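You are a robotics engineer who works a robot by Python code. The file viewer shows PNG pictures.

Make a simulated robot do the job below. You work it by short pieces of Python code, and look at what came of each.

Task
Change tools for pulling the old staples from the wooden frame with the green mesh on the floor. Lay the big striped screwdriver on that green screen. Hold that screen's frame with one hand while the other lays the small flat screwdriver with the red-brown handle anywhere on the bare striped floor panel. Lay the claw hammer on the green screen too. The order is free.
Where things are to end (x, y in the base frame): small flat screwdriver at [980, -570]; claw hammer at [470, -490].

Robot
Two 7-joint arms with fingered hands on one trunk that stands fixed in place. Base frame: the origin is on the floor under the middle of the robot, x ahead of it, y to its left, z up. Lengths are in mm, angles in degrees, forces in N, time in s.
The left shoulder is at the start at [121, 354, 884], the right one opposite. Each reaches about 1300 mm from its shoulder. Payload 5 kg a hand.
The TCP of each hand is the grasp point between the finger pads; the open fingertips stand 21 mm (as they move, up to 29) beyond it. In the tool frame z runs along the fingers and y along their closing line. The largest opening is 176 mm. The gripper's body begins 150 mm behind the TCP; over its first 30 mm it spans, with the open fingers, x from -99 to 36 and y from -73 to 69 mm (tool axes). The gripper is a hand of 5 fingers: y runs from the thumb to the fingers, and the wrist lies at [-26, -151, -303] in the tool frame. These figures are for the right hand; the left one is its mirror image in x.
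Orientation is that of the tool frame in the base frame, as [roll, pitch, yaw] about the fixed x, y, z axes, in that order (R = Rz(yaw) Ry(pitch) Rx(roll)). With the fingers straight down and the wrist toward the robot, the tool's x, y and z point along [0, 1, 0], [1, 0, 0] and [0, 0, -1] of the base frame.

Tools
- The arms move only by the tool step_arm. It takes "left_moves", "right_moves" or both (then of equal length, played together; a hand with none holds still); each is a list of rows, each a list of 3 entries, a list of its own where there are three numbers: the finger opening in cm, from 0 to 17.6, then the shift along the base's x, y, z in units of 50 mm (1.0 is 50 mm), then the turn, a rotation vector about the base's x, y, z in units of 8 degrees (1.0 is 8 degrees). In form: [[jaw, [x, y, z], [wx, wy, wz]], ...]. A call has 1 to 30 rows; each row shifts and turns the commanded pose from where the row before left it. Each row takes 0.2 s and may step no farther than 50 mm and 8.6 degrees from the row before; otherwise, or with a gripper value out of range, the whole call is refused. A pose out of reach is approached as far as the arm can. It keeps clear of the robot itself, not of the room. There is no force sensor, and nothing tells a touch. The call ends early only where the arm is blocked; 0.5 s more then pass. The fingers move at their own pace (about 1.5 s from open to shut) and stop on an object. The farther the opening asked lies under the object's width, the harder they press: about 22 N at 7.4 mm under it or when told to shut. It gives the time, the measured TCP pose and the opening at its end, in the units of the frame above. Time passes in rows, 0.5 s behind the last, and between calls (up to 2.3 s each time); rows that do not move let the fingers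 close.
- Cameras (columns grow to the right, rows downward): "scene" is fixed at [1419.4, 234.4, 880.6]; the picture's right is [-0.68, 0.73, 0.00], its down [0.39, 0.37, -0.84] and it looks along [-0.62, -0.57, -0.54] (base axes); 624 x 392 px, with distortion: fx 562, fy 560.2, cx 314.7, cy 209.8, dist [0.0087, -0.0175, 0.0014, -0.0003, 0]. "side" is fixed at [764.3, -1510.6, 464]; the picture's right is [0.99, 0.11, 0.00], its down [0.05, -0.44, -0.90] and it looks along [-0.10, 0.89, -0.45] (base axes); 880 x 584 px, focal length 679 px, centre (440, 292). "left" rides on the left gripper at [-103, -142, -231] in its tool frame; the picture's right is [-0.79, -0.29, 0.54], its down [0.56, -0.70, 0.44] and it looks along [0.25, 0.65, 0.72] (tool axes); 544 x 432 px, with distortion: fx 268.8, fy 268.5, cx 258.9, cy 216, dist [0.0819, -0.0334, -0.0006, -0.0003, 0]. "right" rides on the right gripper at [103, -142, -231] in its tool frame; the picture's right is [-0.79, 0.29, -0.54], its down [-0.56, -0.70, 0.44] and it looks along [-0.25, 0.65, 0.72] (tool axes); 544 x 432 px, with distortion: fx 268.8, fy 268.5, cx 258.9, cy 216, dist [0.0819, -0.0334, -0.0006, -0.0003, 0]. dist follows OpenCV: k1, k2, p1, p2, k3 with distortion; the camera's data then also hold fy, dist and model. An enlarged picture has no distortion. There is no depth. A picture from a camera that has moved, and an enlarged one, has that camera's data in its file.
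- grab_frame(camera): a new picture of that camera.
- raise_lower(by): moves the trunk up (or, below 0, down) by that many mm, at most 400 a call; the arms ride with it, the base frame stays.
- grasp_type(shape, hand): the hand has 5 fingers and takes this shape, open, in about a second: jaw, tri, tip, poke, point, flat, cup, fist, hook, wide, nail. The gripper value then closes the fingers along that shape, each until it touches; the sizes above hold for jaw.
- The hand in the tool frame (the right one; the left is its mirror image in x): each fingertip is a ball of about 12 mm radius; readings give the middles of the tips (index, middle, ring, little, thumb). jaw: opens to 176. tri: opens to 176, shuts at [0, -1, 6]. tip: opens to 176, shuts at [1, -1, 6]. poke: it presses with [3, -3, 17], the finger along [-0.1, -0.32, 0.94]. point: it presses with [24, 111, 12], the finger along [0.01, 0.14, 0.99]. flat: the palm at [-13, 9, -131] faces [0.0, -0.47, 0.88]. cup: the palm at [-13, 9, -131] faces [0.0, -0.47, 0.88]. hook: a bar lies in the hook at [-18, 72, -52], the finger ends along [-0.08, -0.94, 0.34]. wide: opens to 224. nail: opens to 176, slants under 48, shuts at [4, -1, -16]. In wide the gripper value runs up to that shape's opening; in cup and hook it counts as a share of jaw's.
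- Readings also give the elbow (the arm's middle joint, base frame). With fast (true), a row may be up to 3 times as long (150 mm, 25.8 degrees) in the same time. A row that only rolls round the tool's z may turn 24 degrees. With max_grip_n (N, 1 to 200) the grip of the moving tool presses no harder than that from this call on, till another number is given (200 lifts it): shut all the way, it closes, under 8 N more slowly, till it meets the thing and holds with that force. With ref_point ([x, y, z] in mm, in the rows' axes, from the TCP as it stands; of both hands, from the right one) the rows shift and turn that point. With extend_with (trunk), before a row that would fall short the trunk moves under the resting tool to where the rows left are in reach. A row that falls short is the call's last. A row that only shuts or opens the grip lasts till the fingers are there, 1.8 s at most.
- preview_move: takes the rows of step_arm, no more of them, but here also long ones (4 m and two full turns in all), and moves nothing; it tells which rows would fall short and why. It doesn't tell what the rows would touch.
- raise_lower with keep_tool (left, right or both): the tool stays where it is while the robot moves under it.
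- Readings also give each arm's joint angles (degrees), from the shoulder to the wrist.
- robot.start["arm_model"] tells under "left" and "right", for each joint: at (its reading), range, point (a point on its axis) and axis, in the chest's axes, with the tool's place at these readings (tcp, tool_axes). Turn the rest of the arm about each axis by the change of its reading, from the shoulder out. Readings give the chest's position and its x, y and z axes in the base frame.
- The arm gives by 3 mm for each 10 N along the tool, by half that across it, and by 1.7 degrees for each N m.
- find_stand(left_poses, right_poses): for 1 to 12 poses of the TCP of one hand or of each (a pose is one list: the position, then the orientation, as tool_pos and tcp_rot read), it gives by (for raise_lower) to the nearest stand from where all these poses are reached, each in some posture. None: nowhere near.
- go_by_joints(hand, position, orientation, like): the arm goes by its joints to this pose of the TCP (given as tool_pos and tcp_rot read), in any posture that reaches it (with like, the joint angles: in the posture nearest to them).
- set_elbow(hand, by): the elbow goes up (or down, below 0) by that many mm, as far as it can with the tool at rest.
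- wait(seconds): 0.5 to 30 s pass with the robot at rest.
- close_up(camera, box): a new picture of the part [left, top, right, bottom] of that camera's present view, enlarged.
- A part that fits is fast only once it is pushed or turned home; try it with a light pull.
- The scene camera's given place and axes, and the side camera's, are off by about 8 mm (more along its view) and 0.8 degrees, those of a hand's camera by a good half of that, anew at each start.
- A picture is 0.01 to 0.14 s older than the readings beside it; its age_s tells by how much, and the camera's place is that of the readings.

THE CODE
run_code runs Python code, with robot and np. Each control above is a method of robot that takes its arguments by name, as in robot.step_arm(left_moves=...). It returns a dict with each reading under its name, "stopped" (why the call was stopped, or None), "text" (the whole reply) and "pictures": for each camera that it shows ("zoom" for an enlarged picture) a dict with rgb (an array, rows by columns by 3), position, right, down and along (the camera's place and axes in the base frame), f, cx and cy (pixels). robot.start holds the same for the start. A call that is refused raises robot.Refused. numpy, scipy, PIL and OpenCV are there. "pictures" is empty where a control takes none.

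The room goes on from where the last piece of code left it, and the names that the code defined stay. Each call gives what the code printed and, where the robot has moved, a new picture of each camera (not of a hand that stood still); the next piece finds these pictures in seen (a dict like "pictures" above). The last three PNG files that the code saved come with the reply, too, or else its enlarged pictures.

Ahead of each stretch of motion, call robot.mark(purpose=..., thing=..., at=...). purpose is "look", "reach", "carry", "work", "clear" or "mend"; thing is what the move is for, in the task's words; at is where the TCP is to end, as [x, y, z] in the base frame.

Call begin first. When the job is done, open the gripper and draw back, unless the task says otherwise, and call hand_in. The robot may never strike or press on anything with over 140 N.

Request:
begin()

```text
The code runs in /workdir/runs/start0.
clock: 0.0
left_tool_pos: [655.6, -88.7, 217.4]
left_tcp_rot: [-179.8, 0.1, 90.0]
left_finger_gap: 175.4
left_shape: jaw
left_fingertips: [[-11.4, 100.2, 6.7], [18.6, 100.0, 7.1], [47.3, 100.9, -1.1], [75.1, 97.6, -32.4], [0.1, -101.9, 4.3]]
left_joint angles: [42.7, 1.8, -61.0, 100.9, -15.7, -90.2, 59.7]
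left_elbow: [302.5, 337.7, 417.4]
right_tool_pos: [521.3, -542.6, 210.8]
right_tcp_rot: [-179.9, 0.1, 90.1]
right_finger_gap: 175.6
right_shape: jaw
right_fingertips: [[11.2, 100.4, 5.7], [-18.6, 100.1, 6.6], [-48.2, 101.0, -0.2], [-75.0, 98.0, -32.1], [-0.2, -100.7, 2.8]]
right_joint angles: [-16.0, 49.9, 5.7, 127.5, 20.9, -47.5, 34.0]
right_elbow: [-52.8, -739.0, 615.9]
trunk travel left (down, up): [-50.0, 751.0]
chest position: [114.3, 5.4, 890.2]
chest axes: [[0.9088, -0.0022, -0.4172], [-0.0002, 1.0, -0.0058], [0.4172, 0.0053, 0.9088]]
at 0 s; pictures: scene, right, left, side
```

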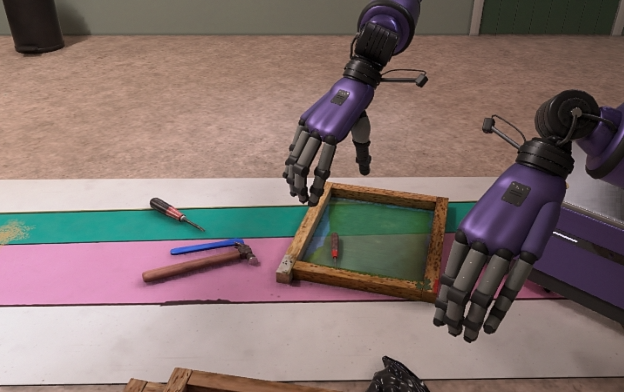

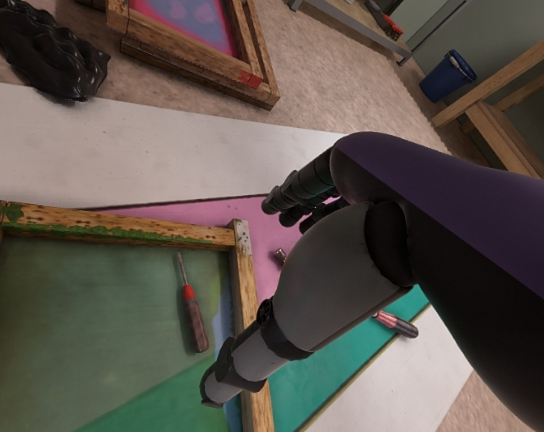

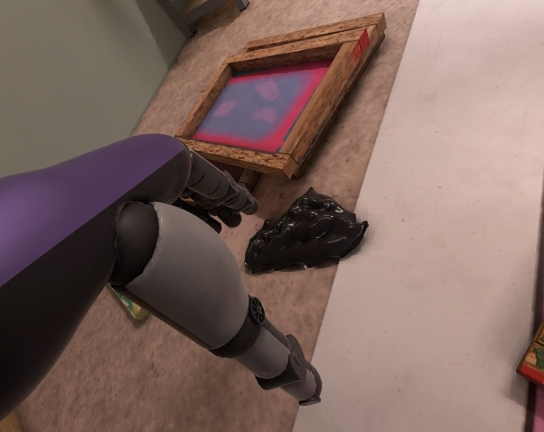

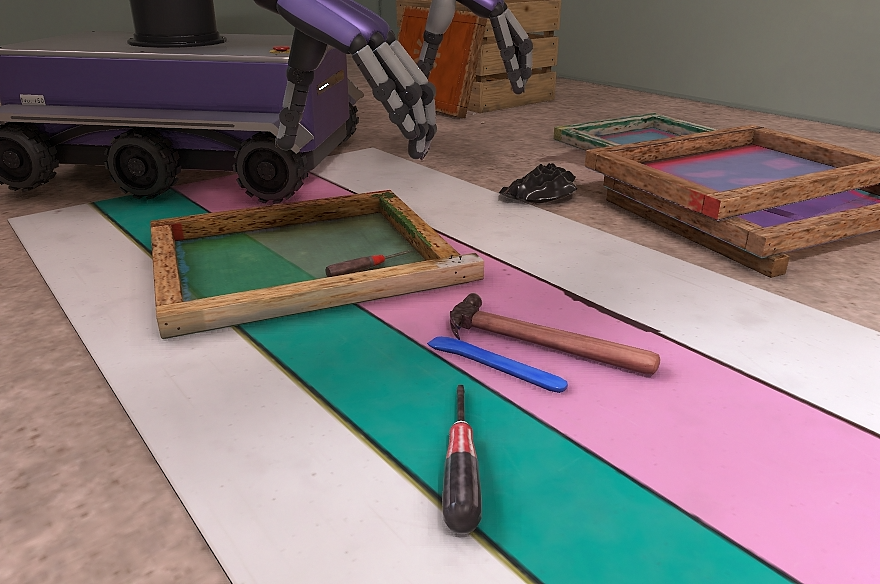

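```python
print(robot.start.keys())
for k,v in robot.start['pictures'].items():
    print(k,{a:(b if a!='rgb' else b.shape) for a,b in v.items()})
print(robot.start['arm_model'])
Z={}
r=robot.close_up(camera='side',box=[400,270,700,560]); Z['s1']=r['pictures']['zoom']
r=robot.close_up(camera='side',box=[130,170,510,360]); Z['s2']=r['pictures']['zoom']
r=robot.close_up(camera='scene',box=[120,170,300,310]); Z['c1']=r['pictures']['zoom']
print(r['text'])
```

```text
dict_keys(['stopped', 'text', 'clock', 'left_tool_pos', 'left_tcp_rot', 'left_finger_gap', 'left_shape', 'left_fingertips', 'left_joint angles', 'left_elbow', 'right_tool_pos', 'right_tcp_rot', 'right_finger_gap', 'right_shape', 'right_fingertips', 'right_joint angles', 'right_elbow', 'trunk travel left (down, up)', 'chest position', 'chest axes', 'pictures', 'arm_model'])
scene {'position': array([1419.4,  234.4,  880.6]), 'right': array([-0.6808,  0.7325,  0.    ]), 'down': array([ 0.3946,  0.3667, -0.8425]), 'along': array([-0.6171, -0.5735, -0.5387]), 'f': 562.0, 'cx': 314.7, 'cy': 209.8, 'fy': 560.2, 'dist': array([ 0.0087, -0.0175,  0.0014, -0.0003,  0.    ]), 'model': 'radial', 'age_s': 0.099, 'rgb': (392, 624, 3)}
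right {'position': array([ 379.4, -437.9,  443. ]), 'right': array([ 0.2871, -0.7908,  0.5405]), 'down': array([-0.7033, -0.5571, -0.4415]), 'along': array([ 0.6503, -0.2534, -0.7162]), 'f': 268.8, 'cx': 258.9, 'cy': 216.0, 'fy': 268.5, 'dist': array([ 0.0819, -0.0334, -0.0006, -0.0003,  0.    ]), 'model': 'radial', 'age_s': 0.077, 'rgb': (432, 544, 3)}
left {'position': array([ 514.7, -193. ,  449.5]), 'right': array([-0.2877, -0.7924, -0.538 ]), 'down': array([-0.7027,  0.5563, -0.4436]), 'along': array([ 0.6507,  0.2504, -0.7168]), 'f': 268.8, 'cx': 258.9, 'cy': 216.0, 'fy': 268.5, 'dist': array([ 0.0819, -0.0334, -0.0006, -0.0003,  0.    ]), 'model': 'radial', 'age_s': 0.068, 'rgb': (432, 544, 3)}
side {'position': array([  764.3, -1510.6,   464. ]), 'right': array([0.9935, 0.1139, 0.    ]), 'down': array([ 0.0507, -0.4422, -0.8955]), 'along': array([-0.102 ,  0.8897, -0.4451]), 'f': 678.7, 'cx': 440.0, 'cy': 292.0, 'age_s': 0.09, 'rgb': (584, 880, 3)}
{'left': {'at': [42.73, 1.78, -60.99, 100.92, -15.69, -90.21, 59.67], 'range': [[-66.0, 170.0], [-23.0, 147.0], [-147.0, 147.0], [2.0, 144.0], [-164.0, 164.0], [-115.0, 115.0], [-172.0, 172.0]], 'point': [[8.2, 263.3, -3.0], [7.9, 349.0, -2.5], [111.0, 354.5, -111.1], [365.1, 335.1, -352.9], [427.3, 202.7, -311.9], [501.0, -68.6, -173.6], [549.8, -68.2, -199.1]], 'axis': [[0.0024, -1.0, -0.0053], [0.7253, -0.0019, 0.6885], [-0.6881, -0.0366, 0.7247], [-0.6227, -0.483, -0.6156], [-0.2354, 0.8659, -0.4413], [-0.3977, -0.5002, -0.7692], [-0.8859, -0.0088, 0.4637]], 'slides': [False, False, False, False, False, False, False], 'tcp': [767.0, -91.6, -382.7], 'tool_axes': [[-0.0052, 0.9999, 0.0089], [0.9036, 0.0009, 0.4284], [0.4284, 0.0103, -0.9035]]}, 'right': {'at': [-15.99, 49.9, 5.71, 127.46, 20.94, -47.49, 34.04], 'range':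 [[-66.0, 170.0], [-23.0, 147.0], [-147.0, 147.0], [2.0, 144.0], [-164.0, 164.0], [-115.0, 115.0], [-172.0, 172.0]], 'point': [[9.4, -273.5, -5.8], [9.7, -359.2, -6.3], [-15.4, -473.4, -99.9], [-37.7, -741.9, -325.4], [109.0, -704.2, -313.8], [384.7, -574.1, -241.3], [433.4, -573.7, -266.8]], 'axis': [[0.0024, -1.0, -0.0053], [-0.965, -0.0037, 0.2623], [-0.1671, -0.7621, -0.6255], [0.1051, -0.6446, 0.7572], [0.8798, 0.4152, 0.2313], [0.2639, -0.8315, 0.4889], [0.886, 0.0085, -0.4637]], 'slides': [False, False, False, False, False, False, False], 'tcp': [650.4, -544.7, -449.9], 'tool_axes': [[-0.0052, 1.0, 0.0085], [0.9035, 0.001, 0.4285], [0.4285, 0.0099, -0.9035]]}}
2.77 times; it has an f, cx and cy of its own
at 0 s; pictures: 002_zoom.png, 003_zoom.png, 004_zoom.png
```

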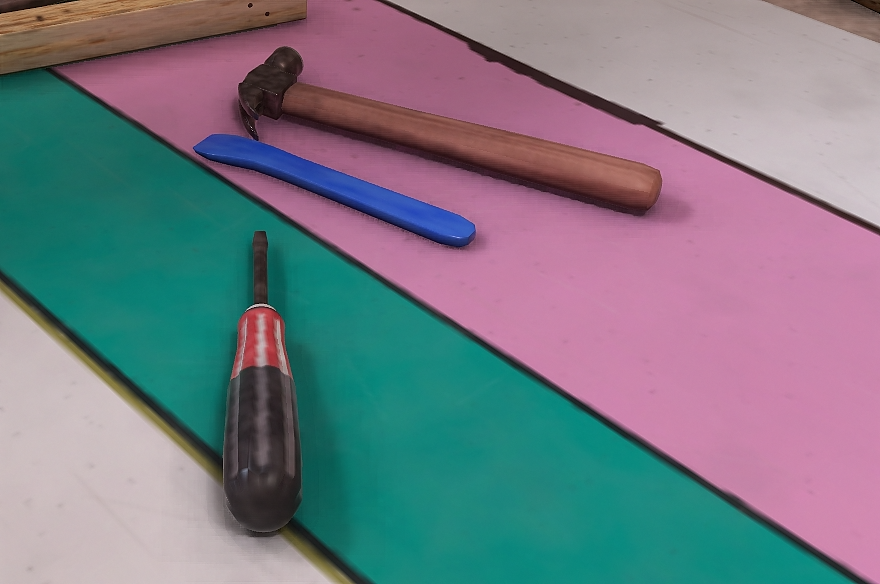

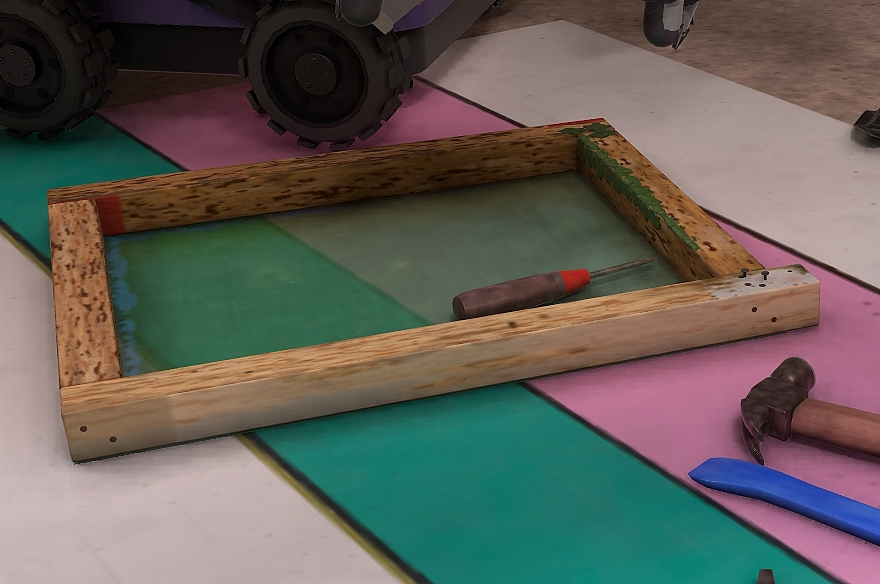

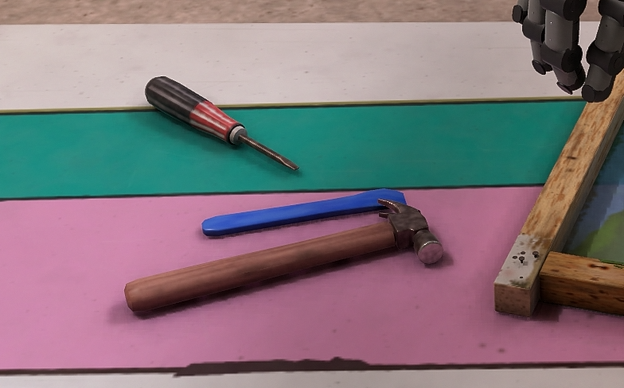

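```python
r=robot.close_up(camera='scene',box=[265,170,475,310]); Z['c2']=r['pictures']['zoom']
r=robot.close_up(camera='right',box=[130,200,330,380]); Z['r1']=r['pictures']['zoom']
r=robot.close_up(camera='side',box=[310,220,460,320]); Z['s3']=r['pictures']['zoom']
for k,v in Z.items():
    print(k,{a:(b if a!='rgb' else b.shape) for a,b in v.items()})
```

```text
s1 {'position': array([  764.3, -1510.6,   464. ]), 'right': array([0.9935, 0.1139, 0.    ]), 'down': array([ 0.0507, -0.4422, -0.8955]), 'along': array([-0.102 ,  0.8897, -0.4451]), 'f': 1366.8, 'cx': 218.5, 'cy': 44.3, 'age_s': 0.086, 'rgb': (584, 880, 3)}
s2 {'position': array([  764.3, -1510.6,   464. ]), 'right': array([0.9935, 0.1139, 0.    ]), 'down': array([ 0.0507, -0.4422, -0.8955]), 'along': array([-0.102 ,  0.8897, -0.4451]), 'f': 1571.7, 'cx': 717.9, 'cy': 354.5, 'age_s': 0.086, 'rgb': (584, 880, 3)}
c1 {'position': array([1419.4,  234.4,  880.6]), 'right': array([-0.6808,  0.7325,  0.    ]), 'down': array([ 0.3946,  0.3667, -0.8425]), 'along': array([-0.6171, -0.5735, -0.5387]), 'f': 1554.1, 'cx': 601.1, 'cy': 110.5, 'age_s': 0.095, 'rgb': (388, 624, 3)}
c2 {'position': array([1419.4,  234.4,  880.6]), 'right': array([-0.6808,  0.7325,  0.    ]), 'down': array([ 0.3946,  0.3667, -0.8425]), 'along': array([-0.6171, -0.5735, -0.5387]), 'f': 1554.1, 'cx': 159.1, 'cy': 110.5, 'age_s': 0.095, 'rgb': (388, 624, 3)}
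r1 {'position': array([ 379.4, -437.9,  443.2]), 'right': array([ 0.2876, -0.7902,  0.5411]), 'down': array([-0.7036, -0.5576, -0.4404]), 'along': array([ 0.6498, -0.2541, -0.7164]), 'f': 663.5, 'cx': 341.0, 'cy': 39.4, 'age_s': 0.074, 'rgb': (435, 544, 3)}
s3 {'position': array([  764.3, -1510.6,   464. ]), 'right': array([0.9935, 0.1139, 0.    ]), 'down': array([ 0.0507, -0.4422, -0.8955]), 'along': array([-0.102 ,  0.8897, -0.4451]), 'f': 3963.6, 'cx': 761.2, 'cy': 420.5, 'age_s': 0.086, 'rgb': (584, 880, 3)}
at 0 s; pictures: 005_zoom.png, 006_zoom.png, 007_zoom.png
```

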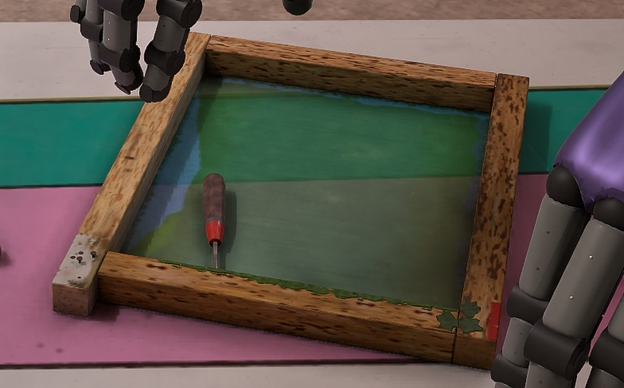

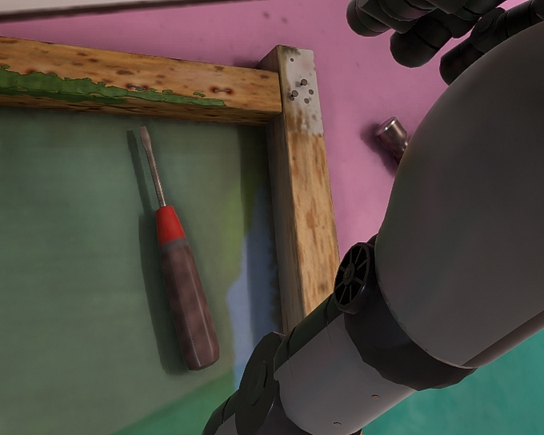

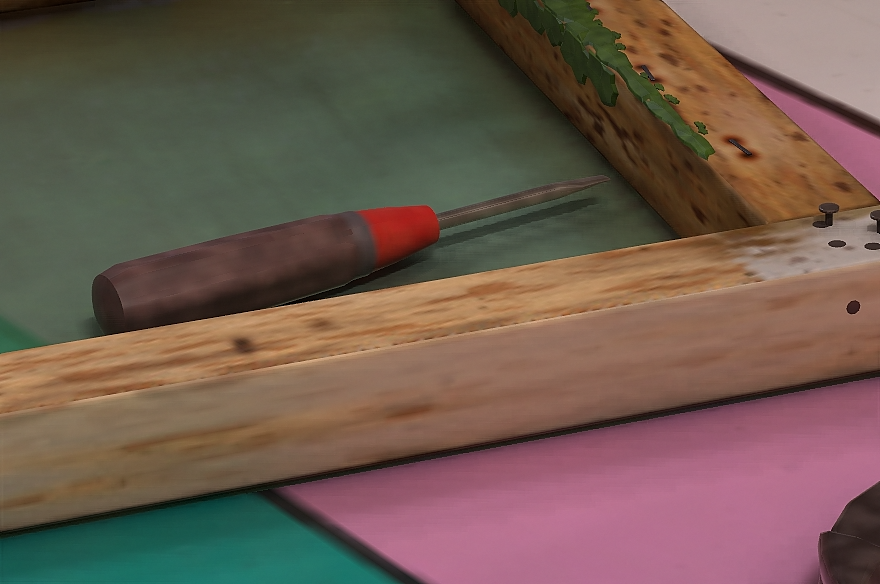

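```python
import cv2
from scipy.spatial.transform import Rotation as Rot
np.set_printoptions(precision=1,suppress=True)
def ray(c,u,v):
    fy=c.get('fy',c['f'])
    if 'dist' in c:
        K=np.array([[c['f'],0,c['cx']],[0,fy,c['cy']],[0,0,1.]])
        x,y=cv2.undistortPoints(np.array([[[u,v]]],float),K,np.array(c['dist'],float))[0,0]
    else:
        x,y=(u-c['cx'])/c['f'],(v-c['cy'])/fy
    d=c['right']*x+c['down']*y+c['along']
    return np.array(c['position'],float),d/np.linalg.norm(d)
def onz(c,u,v,z):
    p,d=ray(c,u,v); return p+d*(z-p[2])/d[2]
def tri(*obs):
    A=np.zeros((3,3));b=np.zeros(3);R=[]
    for c,u,v in obs:
        p,d=ray(c,u,v);M=np.eye(3)-np.outer(d,d);A+=M;b+=M@p;R.append((p,M))
    X=np.linalg.solve(A,b)
    return X,np.array([np.linalg.norm(M@(X-p)) for p,M in R])
def proj(c,X):
    X=np.atleast_2d(X).astype(float)-c['position']
    P=np.stack([X@c['right'],X@c['down'],X@c['along']],1)
    fy=c.get('fy',c['f'])
    K=np.array([[c['f'],0,c['cx']],[0,fy,c['cy']],[0,0,1.]])
    return cv2.projectPoints(P,np.zeros(3),np.zeros(3),K,np.array(c.get('dist',np.zeros(5)),float))[0][:,0]
S0=robot.start['pictures']
T={
'small tip':[(Z['s3'],607,179),(Z['r1'],143,126)],
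'small red end':[(Z['s3'],438,222),(Z['r1'],165,207),(Z['c2'],215,241)],
'small butt':[(Z['s3'],105,303),(Z['r1'],203,364),(Z['c2'],214,177)],
'frame cornerA top (white, outer +x-y)':[(Z['s2'],819,278),(Z['r1'],313,50),(Z['c2'],53,284)],
'frame cornerA top inner':[(Z['s2'],802,265),(Z['r1'],279,45),(Z['c2'],88,288)],
'frame cornerA bottom':[(Z['s2'],818,325),(Z['c2'],53,311)],
'frame cornerB top (-x-y)':[(Z['s2'],61,389),(Z['c2'],190,33)],
'frame cornerC top (-x+y)':[(Z['s2'],49,190),(Z['c2'],529,77)],
'frame cornerD top':[(Z['s2'],604,119),(Z['c2'],497,342)],
'big tip':[(Z['s1'],260,233),(Z['c1'],297,168)],
'big collar':[(Z['s1'],261,308),(Z['c1'],238,135)],
'big butt':[(Z['s1'],262,508),(Z['c1'],152,87)],
'ham butt':[(Z['s1'],655,189),(Z['c1'],129,297)],
'ham neck':[(Z['s1'],286,100),(Z['c1'],394,235)],
'ham face':[(Z['s1'],288,59),(Z['c1'],431,252),(Z['r1'],389,130)],
'ham claw':[(Z['s1'],255,138),(Z['c1'],379,207)],
'blue end1':[(Z['s1'],473,233),(Z['c1'],203,227)],
'blue end2':[(Z['s1'],195,149),(Z['c1'],403,193)],
}
for k,o in T.items():
    X,e=tri(*o); print(k,X,e)
```

```text
small tip [ 597.7 -478.    19.6] [4.2 4.2]
small red end [ 554.3 -509.4   16.1] [ 5.2 10.   9.1]
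small butt [ 478.8 -575.6   18.4] [3.1 9.2 9. ]
frame cornerA top (white, outer +x-y) [ 718.  -551.8   40.3] [5.7 9.8 9.6]
frame cornerA top inner [ 703.5 -525.4   39.2] [6.1 9.4 9.4]
frame cornerA bottom [ 720.4 -542.6    7.1] [1.8 1.8]
frame cornerB top (-x-y) [ 300.1 -754.4   35.5] [7.8 7.8]
frame cornerC top (-x+y) [ 124.2 -433.2   32.2] [6.3 6.3]
frame cornerD top [ 519.7 -222.2   38.9] [3.2 3.2]
big tip [ 707.7 -840.     8.7] [5.1 5.1]
big collar [ 716.3 -921.8   16. ] [3.8 3.8]
big butt [  726.6 -1062.9    16.7] [6.4 6.4]
ham butt [ 939.  -780.2   18.5] [8.5 8.5]
ham neck [ 714.  -684.3   12. ] [2.8 2.8]
ham face [ 709. -648.   20.] [ 6.7 11.2 11.3]
ham claw [ 695.1 -730.7    8.9] [4.9 4.9]
blue end1 [ 829.8 -826.7    9.8] [7.3 7.3]
blue end2 [ 657.2 -739.     2.1] [3.7 3.7]
at 0 s; pictures: none, as the robot has not moved
```

```python
r=robot.close_up(camera='side',box=[260,10,560,190]); Z['s4']=r['pictures']['zoom']
r=robot.close_up(camera='scene',box=[270,110,400,215]); Z['c3']=r['pictures']['zoom']
r=robot.close_up(camera='scene',box=[400,240,560,360]); Z['c4']=r['pictures']['zoom']
st=robot.start
def Rm(rot): return Rot.from_euler('xyz',rot,degrees=True).as_matrix()
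def tips(r,h): return np.array(r[h+'_tool_pos'])+np.array(r[h+'_fingertips'])@Rm(r[h+'_tcp_rot']).T
from PIL import Image, ImageDraw
def overlay(c,pts,name,rad=None,scale=1,lines=None):
    im=Image.fromarray(c['rgb']); 
    if scale!=1: im=im.resize((int(im.width*scale),int(im.height*scale)),Image.LANCZOS)
    d=ImageDraw.Draw(im)
    for X in pts:
        dep=(np.array(X)-c['position'])@c['along']
        if dep<10: continue
        u,v=(proj(c,X)[0]+0.5)*scale-0.5
        rr=(rad*c['f']/dep*scale) if rad else 3
        d.ellipse([u-rr,v-rr,u+rr,v+rr],outline=(255,255,0))
    for L in (lines or []):
        P=(proj(c,np.array(L))+0.5)*scale-0.5
        d.line([tuple(p) for p in P],fill=(0,255,255))
    im.save(name)
P=np.vstack([tips(st,'left'),tips(st,'right')])
for k in ['s4','c3','c4']: overlay(Z[k],P,k+'.png',rad=12,scale=1.5)
```

```text
at 0 s; pictures: s4.png, c3.png, c4.png
```

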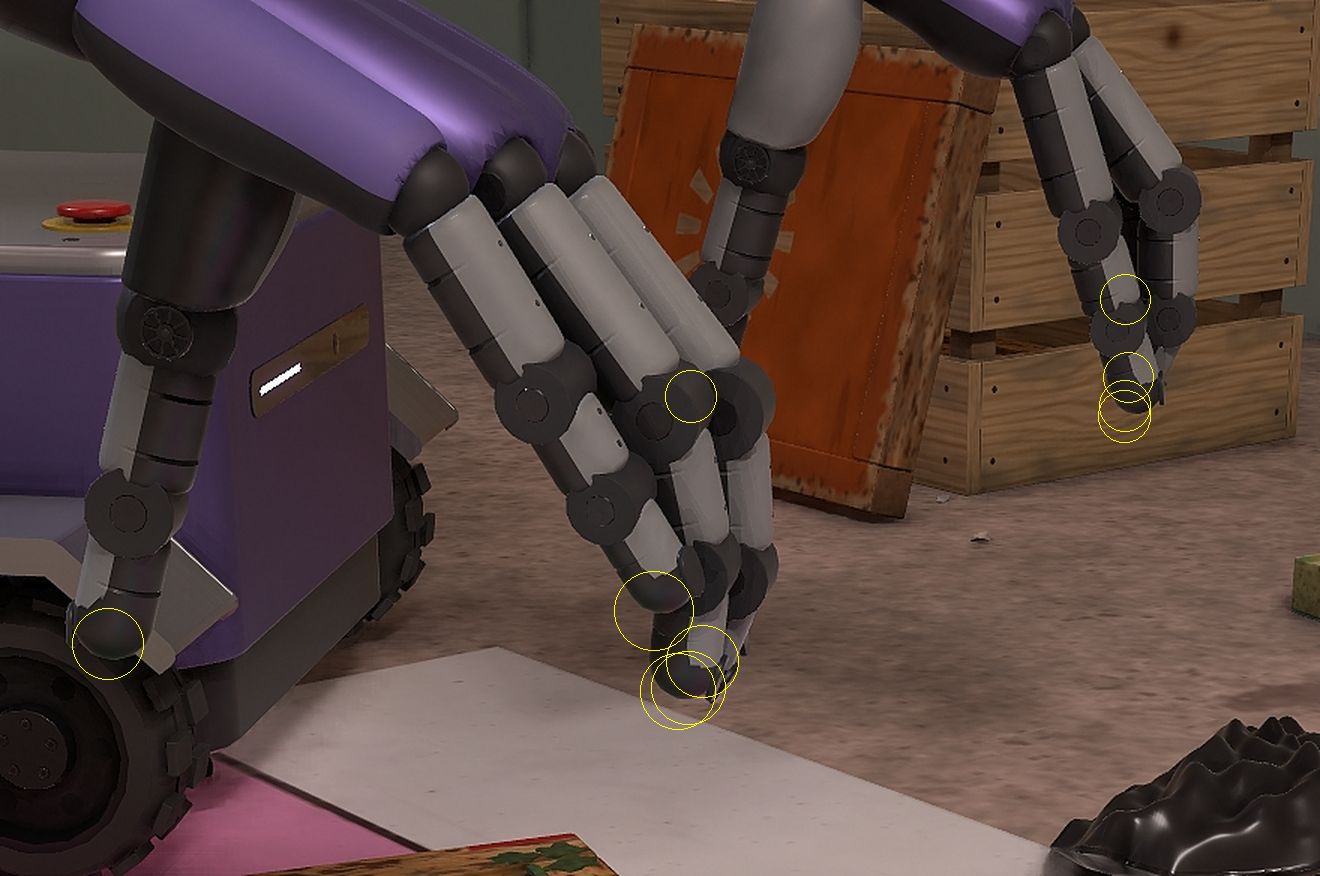

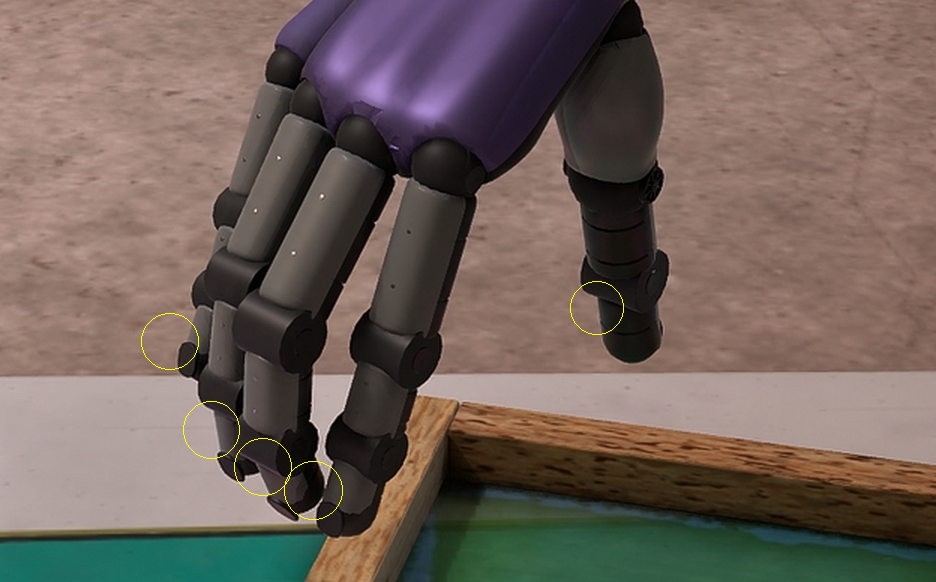

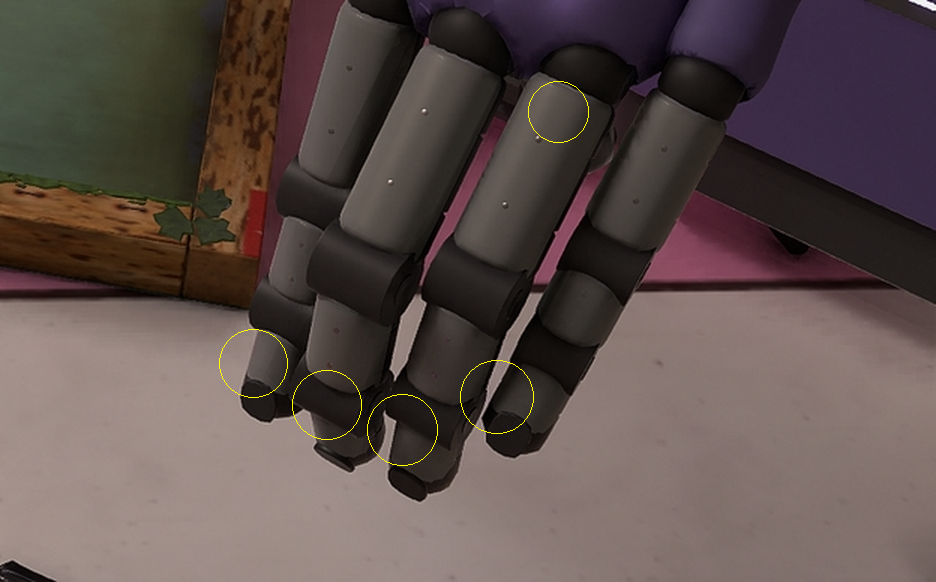

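```python
from scipy.optimize import least_squares
for k in Z: Z[k]['cam']={'s':'side','c':'scene','r':'right'}[k[0]]
for k in S0: S0[k]['cam']=k
tl,tr=tips(st,'left'),tips(st,'right')
def s15(u,v): return (u+.5)/1.5-.5,(v+.5)/1.5-.5
known=[(Z['s4'],*s15(110,626),tr[4]),(Z['s4'],*s15(660,580),tr[3]),(Z['s4'],*s15(683,665),tr[2]),(Z['s4'],*s15(1133,388),tl[0]),
(Z['c3'],*s15(633,334),tr[4]),(Z['c3'],*s15(350,510),tr[0]),(Z['c3'],*s15(297,490),tr[1]),
(Z['c4'],*s15(275,390),tl[0]),(Z['c4'],*s15(352,440),tl[1]),(Z['c4'],*s15(427,463),tl[2]),(Z['c4'],*s15(520,422),tl[3])]
def corr(c,p):
    c=dict(c);B=np.stack([c['right'],c['down'],c['along']],1)
    B2=B@Rot.from_rotvec(np.radians(p[3:6])).as_matrix()
    c['position']=c['position']+B@p[:3]
    c['right'],c['down'],c['along']=B2.T
    return c
cams=['side','scene','right','left']
def BA(T,known,groups={},sig={}):
    names=list(T);X0=np.array([tri(*T[n])[0] if len(T[n])>1 else onz(*T[n][0],5) for n in names])
    gn=list(groups)
    def res(x):
        cp={c:x[6*i:6*i+6] for i,c in enumerate(cams)};g=x[24:24+len(gn)];X=x[24+len(gn):].reshape(-1,3);out=[]
        for c in cams:
            s=1 if c in('side','scene') else .55
            out+=list(cp[c]/(np.array([5,5,9,.5,.5,.5])*s))
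        def e(c,u,v,P,s):
            p,d=ray(corr(c,cp[c['cam']]),u,v);w=P-p;return list((w-d*(w@d))/s)
        for n,P in zip(names,X):
            for c,u,v in T[n]: out+=e(c,u,v,P,sig.get(n,1.2))
        for c,u,v,P in known: out+=e(c,u,v,P,2.0)
        for i,k in enumerate(gn):
            z0,sz,mem=groups[k];out.append((g[i]-z0)/sz)
            for n in mem: out.append((X[names.index(n),2]-g[i])/0.5)
        return np.array(out)
    x0=np.r_[np.zeros(24),[groups[k][0] for k in gn],X0.ravel()]
    s=least_squares(res,x0,loss='soft_l1')
    x=s.x;cp={c:x[6*i:6*i+6] for i,c in enumerate(cams)}
    return cp,dict(zip(gn,x[24:24+len(gn)])),dict(zip(names,x[24+len(gn):].reshape(-1,3)))
T['nail1']=[(Z['s3'],829,208),(Z['r1'],295,93),(Z['c2'],74,256)]
T['inner DA top']=[(Z['s3'],762,225),(Z['r1'],281,112),(Z['c2'],108,252)]
T['blotch1']=[(Z['s1'],662,122),(Z['c1'],176,375)]
sig={'big butt':4,'ham butt':3,'ham neck':3,'small butt':2.5,'ham claw':4,'blue end1':3,'blue end2':4,'big collar':2.5,'frame cornerD top':3,'blotch1':3,'frame cornerC top (-x+y)':2,'ham face':4}
groups={'ftop':(40,20,['frame cornerA top (white, outer +x-y)','frame cornerA top inner','frame cornerB top (-x-y)','frame cornerC top (-x+y)','frame cornerD top','inner DA top']),'panel':(5,6,['frame cornerA bottom','blotch1'])}
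CP,G,X=BA(T,known,groups,sig)
np.set_printoptions(precision=2,suppress=True)
print(CP,G)
np.set_printoptions(precision=1,suppress=True)
def C(c): return corr(c,CP[c['cam']])
for n in T: print(n,X[n],tri(*[(C(c),u,v) for c,u,v in T[n]])[1])
r=robot.close_up(camera='side',box=[0,190,150,290]); Z['s5']=r['pictures']['zoom'];Z['s5']['cam']='side'
r=robot.close_up(camera='side',box=[135,270,285,370]); Z['s6']=r['pictures']['zoom'];Z['s6']['cam']='side'
r=robot.close_up(camera='right',box=[0,180,280,432]); Z['r2']=r['pictures']['zoom'];Z['r2']['cam']='right'
```

```text
{'side': array([-0.42,  4.57, 13.18, -0.08, -0.16,  0.11]), 'scene': array([-1.14, -2.43, -4.6 ,  0.33, -0.57, -0.5 ]), 'right': array([ 0.25, -0.98,  3.06,  0.07, -0.02, -0.01]), 'left': array([ 0.,  0.,  0., -0.,  0.,  0.])} {'ftop': np.float64(39.51973830254849), 'panel': np.float64(7.796760220095565)}
small tip [ 598.4 -479.4   14.7] [0.4 0.4]
small red end [ 555.8 -518.7   17.4] [1.8 0.7 1.4]
small butt [ 481.8 -585.2   19.9] [0.8 0.8 1.2]
frame cornerA top (white, outer +x-y) [ 719.  -560.5   39.7] [0.7 0.8 1. ]
frame cornerA top inner [ 704.3 -534.1   39.5] [1.8 0.3 1.9]
frame cornerA bottom [ 718.7 -562.1    7.8] [0.1 0.1]
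frame cornerB top (-x-y) [ 310.7 -774.2   39.7] [4.1 4.1]
frame cornerC top (-x+y) [ 132.9 -452.6   39.4] [0.4 0.4]
frame cornerD top [ 517.7 -240.2   39.5] [0.4 0.4]
big tip [ 709.7 -859.1   14.2] [0.8 0.8]
big collar [ 719.4 -940.    22.7] [1.5 1.5]
big butt [  731.4 -1078.2    26.1] [0.9 0.9]
ham butt [ 937.1 -796.7   19.6] [0.2 0.2]
ham neck [ 714.  -704.1   14.8] [0. 0.]
ham face [ 711.1 -656.8   20.4] [1.2 2.  2.1]
ham claw [ 696.  -750.5   12.7] [1.9 1.9]
blue end1 [ 829.5 -844.6   13.3] [0.6 0.6]
blue end2 [ 659.  -758.7    6.7] [1.3 1.3]
nail1 [ 672.  -562.2   44. ] [6.  5.7 8.8]
inner DA top [ 652.9 -558.8   39.2] [0.8 0.7 0.2]
blotch1 [ 959.6 -693.3    7.8] [0.7 0.7]
at 0 s; pictures: 011_zoom.png, 012_zoom.png, 013_zoom.png
```

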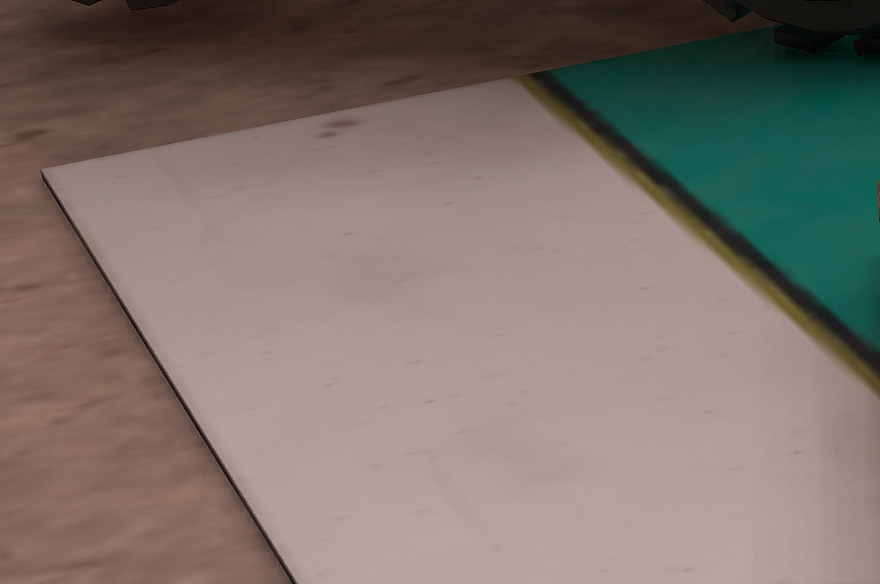

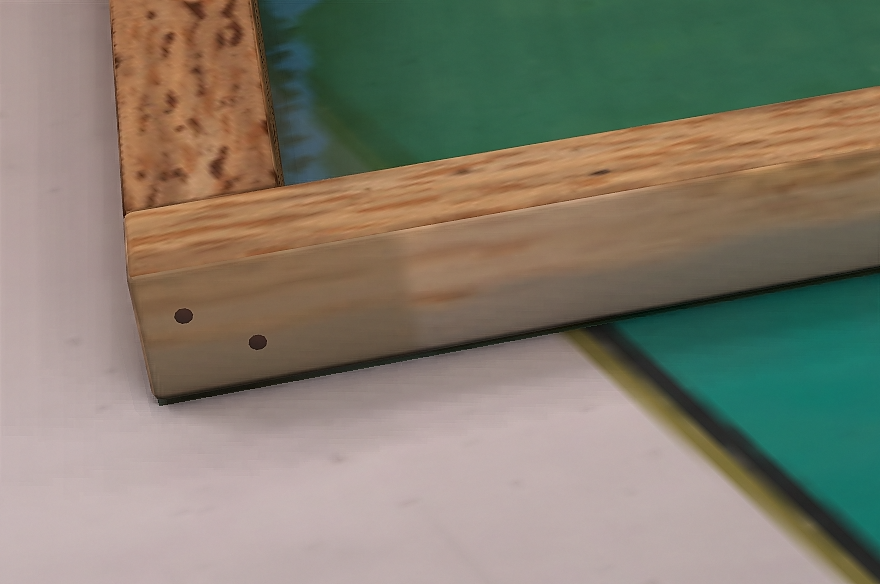

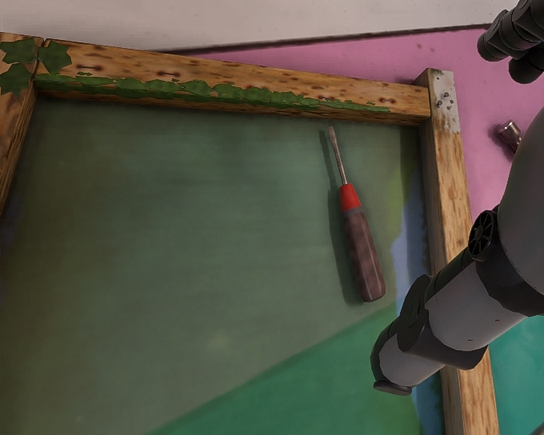

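```python
T.pop('nail1')
T['frame cornerB top (-x-y)']=[(Z['s6'],129,277)]
Z['r2']['cam']='right'
T['inner D top']=[(Z['r2'],33,82),(Z['c2'],458,308),(Z['s2'],578,136)]
T['stripe x rail']=[(Z['s2'],524,382)]
T.pop('stripe x rail')
groups['ftop'][2].append('inner D top')
groups['panel']=(3,0.7,groups['panel'][2])
CP,G,X=BA(T,known,groups,sig)
print(CP,G)
for n in T: print(n,X[n],tri(*[(C(c),u,v) for c,u,v in T[n]])[1] if len(T[n])>1 else '')
def ortho(c,z,xr,yr,s=1.0):
    xs=np.arange(xr[0],xr[1],1/s);ys=np.arange(yr[1],yr[0],-1/s)
    XX,YY=np.meshgrid(xs,ys);P=np.stack([XX.ravel(),YY.ravel(),np.full(XX.size,z)],1)
    uv=proj(c,P).reshape(*XX.shape,2).astype(np.float32)
    im=cv2.remap(c['rgb'],uv[...,0],uv[...,1],cv2.INTER_CUBIC)
    im=Image.fromarray(im);d=ImageDraw.Draw(im)
    for x in range(int(np.ceil(xr[0]/50)*50),int(xr[1]),50):
        for y in range(int(np.ceil(yr[0]/50)*50),int(yr[1]),50):
            u,v=(x-xr[0])*s,(yr[1]-y)*s;d.line([u-3,v,u+3,v],fill=(255,255,0));d.line([u,v-3,u,v+3],fill=(255,255,0))
        d.text(((x-xr[0])*s+2,0),str(x),fill=(255,255,0))
    for y in range(int(np.ceil(yr[0]/50)*50),int(yr[1]),50): d.text((0,(yr[1]-y)*s+2),str(y),fill=(255,255,0))
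    return im
ortho(C(Z['s2']),G['ftop'],(100,760),(-800,-200),1.5).save('a.png')
ortho(C(Z['c2']),G['ftop'],(100,760),(-800,-200),1.5).save('b.png')
ortho(C(Z['s1']),16,(620,1020),(-1120,-600),1.8).save('c.png')
```

```text
{'side': array([ 2. ,  2.5,  4.5, -0.3, -0.4,  0.4]), 'scene': array([-3.2, -4.1, -7. ,  0.2, -0.5, -0.7]), 'right': array([-0.5, -0.7,  4.1, -0.1, -0.1,  0.2]), 'left': array([-0.,  0., -0., -0., -0.,  0.])} {'ftop': np.float64(36.89183614231403), 'panel': np.float64(3.694313982042589)}
small tip [ 597.3 -479.2   12.6] [0.2 0.2]
small red end [ 554.9 -518.7   15.3] [1.  0.3 0.9]
small butt [ 480.3 -585.4   17.8] [1.1 1.6 1.2]
frame cornerA top (white, outer +x-y) [ 718.7 -560.9   37.1] [0.9 0.7 1.1]
frame cornerA top inner [ 703.9 -534.4   36.9] [1.6 0.2 1.6]
frame cornerA bottom [ 718.1 -562.7    4. ] [0.1 0.1]
frame cornerB top (-x-y) [ 307.3 -784.4   36.9] 
frame cornerC top (-x+y) [ 128.1 -453.7   36.9] [1.4 1.4]
frame cornerD top [ 515.5 -240.3   36.9] [0.3 0.3]
big tip [ 709.8 -859.7   11.1] [0.2 0.2]
big collar [ 719.6 -940.7   19.5] [2.1 2.1]
big butt [  731.7 -1079.5    22.1] [1.3 1.3]
ham butt [ 938.6 -797.4   16.3] [0.7 0.7]
ham neck [ 713.9 -704.7   12.1] [0.5 0.5]
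ham face [ 710.7 -657.3   17.5] [1.4 1.9 2.1]
ham claw [ 695.7 -751.1    9.9] [1.4 1.4]
blue end1 [ 830.4 -845.2   10. ] [0.7 0.7]
blue end2 [ 658.5 -759.4    3.8] [0.6 0.6]
inner DA top [ 652.4 -559.1   36.7] [1.1 0.8 0.7]
blotch1 [ 960.9 -694.2    3.7] [1.3 1.3]
inner D top [ 501.2 -288.7   36.9] [1.5 0.2 1.6]
at 0 s; pictures: a.png, b.png, c.png
```

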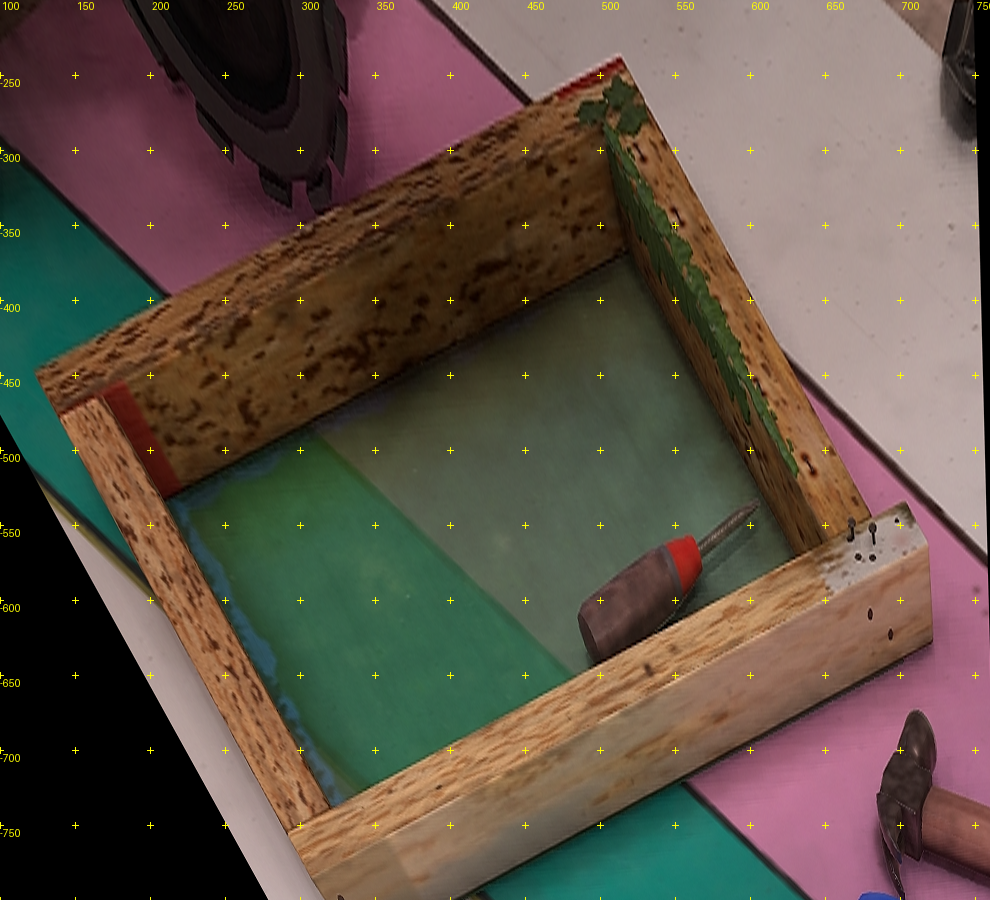

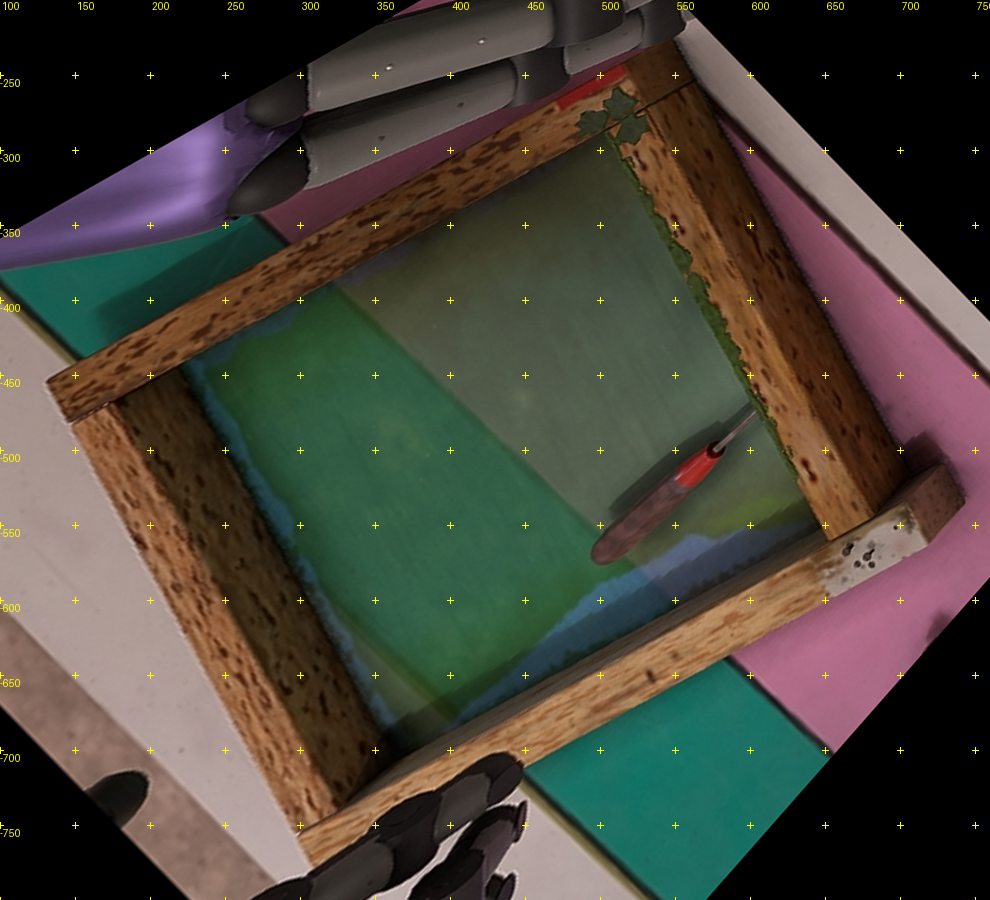

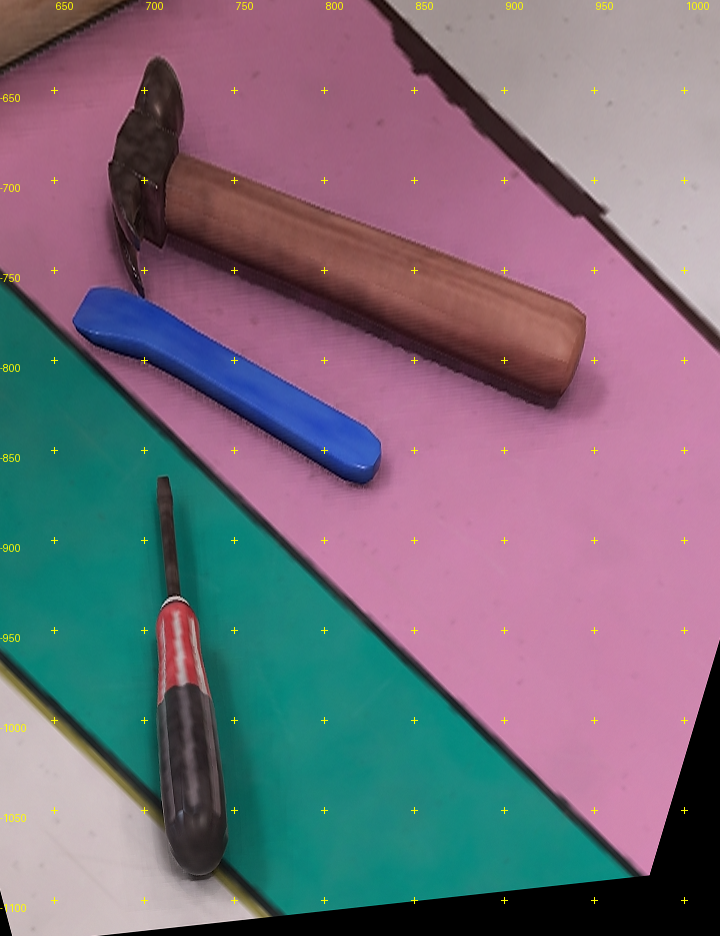

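```python
r=robot.close_up(camera='side',box=[130,10,400,215]); Z['s7']=r['pictures']['zoom'];Z['s7']['cam']='side'
r=robot.close_up(camera='scene',box=[470,140,624,340]); Z['c5']=r['pictures']['zoom'];Z['c5']['cam']='scene'
print(onz(C(S0['side']),270,203,3),onz(C(S0['side']),140,198,3),onz(C(S0['side']),15,191,0))
```

```text
[ 265.5 -243.4    3. ] [ -16.9 -238.2    3. ] [-319.5 -210.5    0. ]
at 0 s; pictures: 014_zoom.png, 015_zoom.png
```

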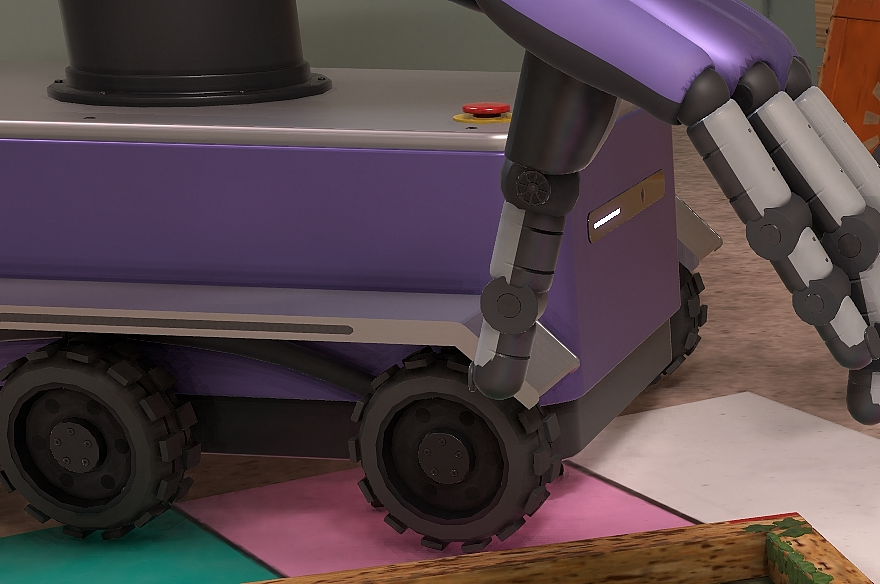

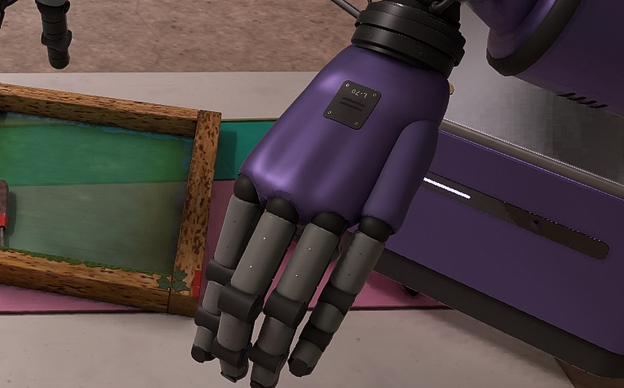

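```python
c=C(Z['s7'])
def sym(a,b):
    p,d=ray(c,*a);q,e=ray(c,*b);M=np.diag([1,-1,1.]);q=M@q;e=M@e
    t=np.linalg.lstsq(np.stack([d,-e],1),q-p,rcond=None)[0];return p+t[0]*d,q+t[1]*e
print('fender outer corner',sym((531,407),(722,245)))
print('purple bottom',sym((560,402),(676,312)))
def ony(c,u,v,y):
    p,d=ray(c,u,v);return p+d*(y-p[1])/d[1]
for y in(-160,-180,-200): print(y,ony(c,500,133,y),ony(c,578,366,y),ony(c,580,395,y))
print('column base',ony(c,190,85,0))
print(tri((c,607,219),(C(Z['c5']),447,188)))
def Rtool(yaw,tx=0,ty=0):
    a=np.radians(yaw);y=np.array([np.cos(a),np.sin(a),0]);z=np.array([0,0,-1.]);x=np.cross(y,z)
    return np.stack([x,y,z],1)@Rot.from_euler('x',tx,degrees=True).as_matrix()@Rot.from_euler('y',ty,degrees=True).as_matrix()
def eul(R): return list(Rot.from_matrix(R).as_euler('xyz',degrees=True))
def rows_between(p0,R0,p1,R1,jaw,n):
    dp=(np.array(p1,float)-p0)/n/50;w=Rot.from_matrix(R1@R0.T).as_rotvec(degrees=True)/n/8
    return [[jaw,list(map(float,dp)),list(map(float,w))] for i in range(n)]
pr,Rr=np.array(st['right_tool_pos']),Rm(st['right_tcp_rot'])
pl,Rl=np.array(st['left_tool_pos']),Rm(st['left_tcp_rot'])
r=robot.preview_move(right_moves=rows_between(pr,Rr,[513,-556,26],Rtool(-48),5,4));print(r['text'],r.keys())
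r=robot.preview_move(left_moves=rows_between(pl,Rl,[436,-305,33],Rtool(-61.4),5,4));print(r['text'])
r=robot.preview_move(left_moves=rows_between(pl,Rl,[531,-300,33],Rtool(28.6),5,4));print(r['text'])
r=robot.preview_move(left_moves=rows_between(pl,Rl,[560,-350,33],Rtool(-151.4),5,4));print(r['text'])
```

```text
fender outer corner (array([ 348.1, -287. ,  120.2]), array([ 350.5, -287. ,  117.3]))
purple bottom (array([ 328.1, -163.7,   90.1]), array([ 334.4, -163.7,   82.7]))
-160 [ 303.1 -160.   275.7] [ 342.9 -160.   115.8] [ 342.4 -160.    94.6]
-180 [ 309.9 -180.   278.5] [ 349.2 -180.   120.9] [ 348.6 -180.   100. ]
-200 [ 316.8 -200.   281.2] [ 355.4 -200.   126. ] [ 354.9 -200.   105.4]
column base [  4.3   0.  287.5]
(array([342.9, -54.7, 200.2]), array([0.3, 0.3]))
every row is in reach
right fingertips at the last pose, as now bent (base frame): [[587.0, -623.0, 20.0], [565.0, -643.0, 19.0], [544.0, -663.0, 26.0], [522.0, -679.0, 58.0], [445.0, -481.0, 22.0]] dict_keys(['stopped', 'text', 'every row is in reach', 'right fingertips at the last pose, as now bent (base frame)', 'pictures'])
left hand would fall short: row 4 (row 4: the arm would meet the robot's body; short by 39.0 mm and 6.0 degrees; no clear posture reaches the last pose from here; it does with the tool turned by [13.0, 7.0, 0.0] degrees about the base axes; with extend_with the robot looks for a place from which the rows are in reach)
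left fingertips at the last pose, as now bent (base frame): [[473.0, -399.0, 27.0], [500.0, -384.0, 26.0], [526.0, -371.0, 33.0], [548.0, -356.0, 65.0], [387.0, -217.0, 28.0]]
left hand would fall short: row 4 (row 4: the arm would meet the robot's body; short by 75.0 mm and 7.0 degrees; no clear posture reaches the last pose from here; it does with the tool turned by [-14.0, 4.0, 0.0] degrees about the base axes; with extend_with the robot looks for a place from which the rows are in reach)
left fingertips at the last pose, as now bent (base frame): [[623.0, -262.0, 27.0], [609.0, -236.0, 26.0], [596.0, -210.0, 33.0], [580.0, -188.0, 65.0], [441.0, -349.0, 28.0]]
left hand would fall short: row 4 (row 4: joint 2 at its end (1 is at the shoulder); short by 51.0 mm and 23.0 degrees; no clear posture reaches the last pose from here; with extend_with the robot looks for a place from which the rows are in reach)
left fingertips at the last pose, as now bent (base frame): [[466.0, -389.0, 27.0], [480.0, -415.0, 26.0], [494.0, -441.0, 33.0], [509.0, -463.0, 65.0], [648.0, -302.0, 28.0]]
at 0 s; pictures: scene, side
```

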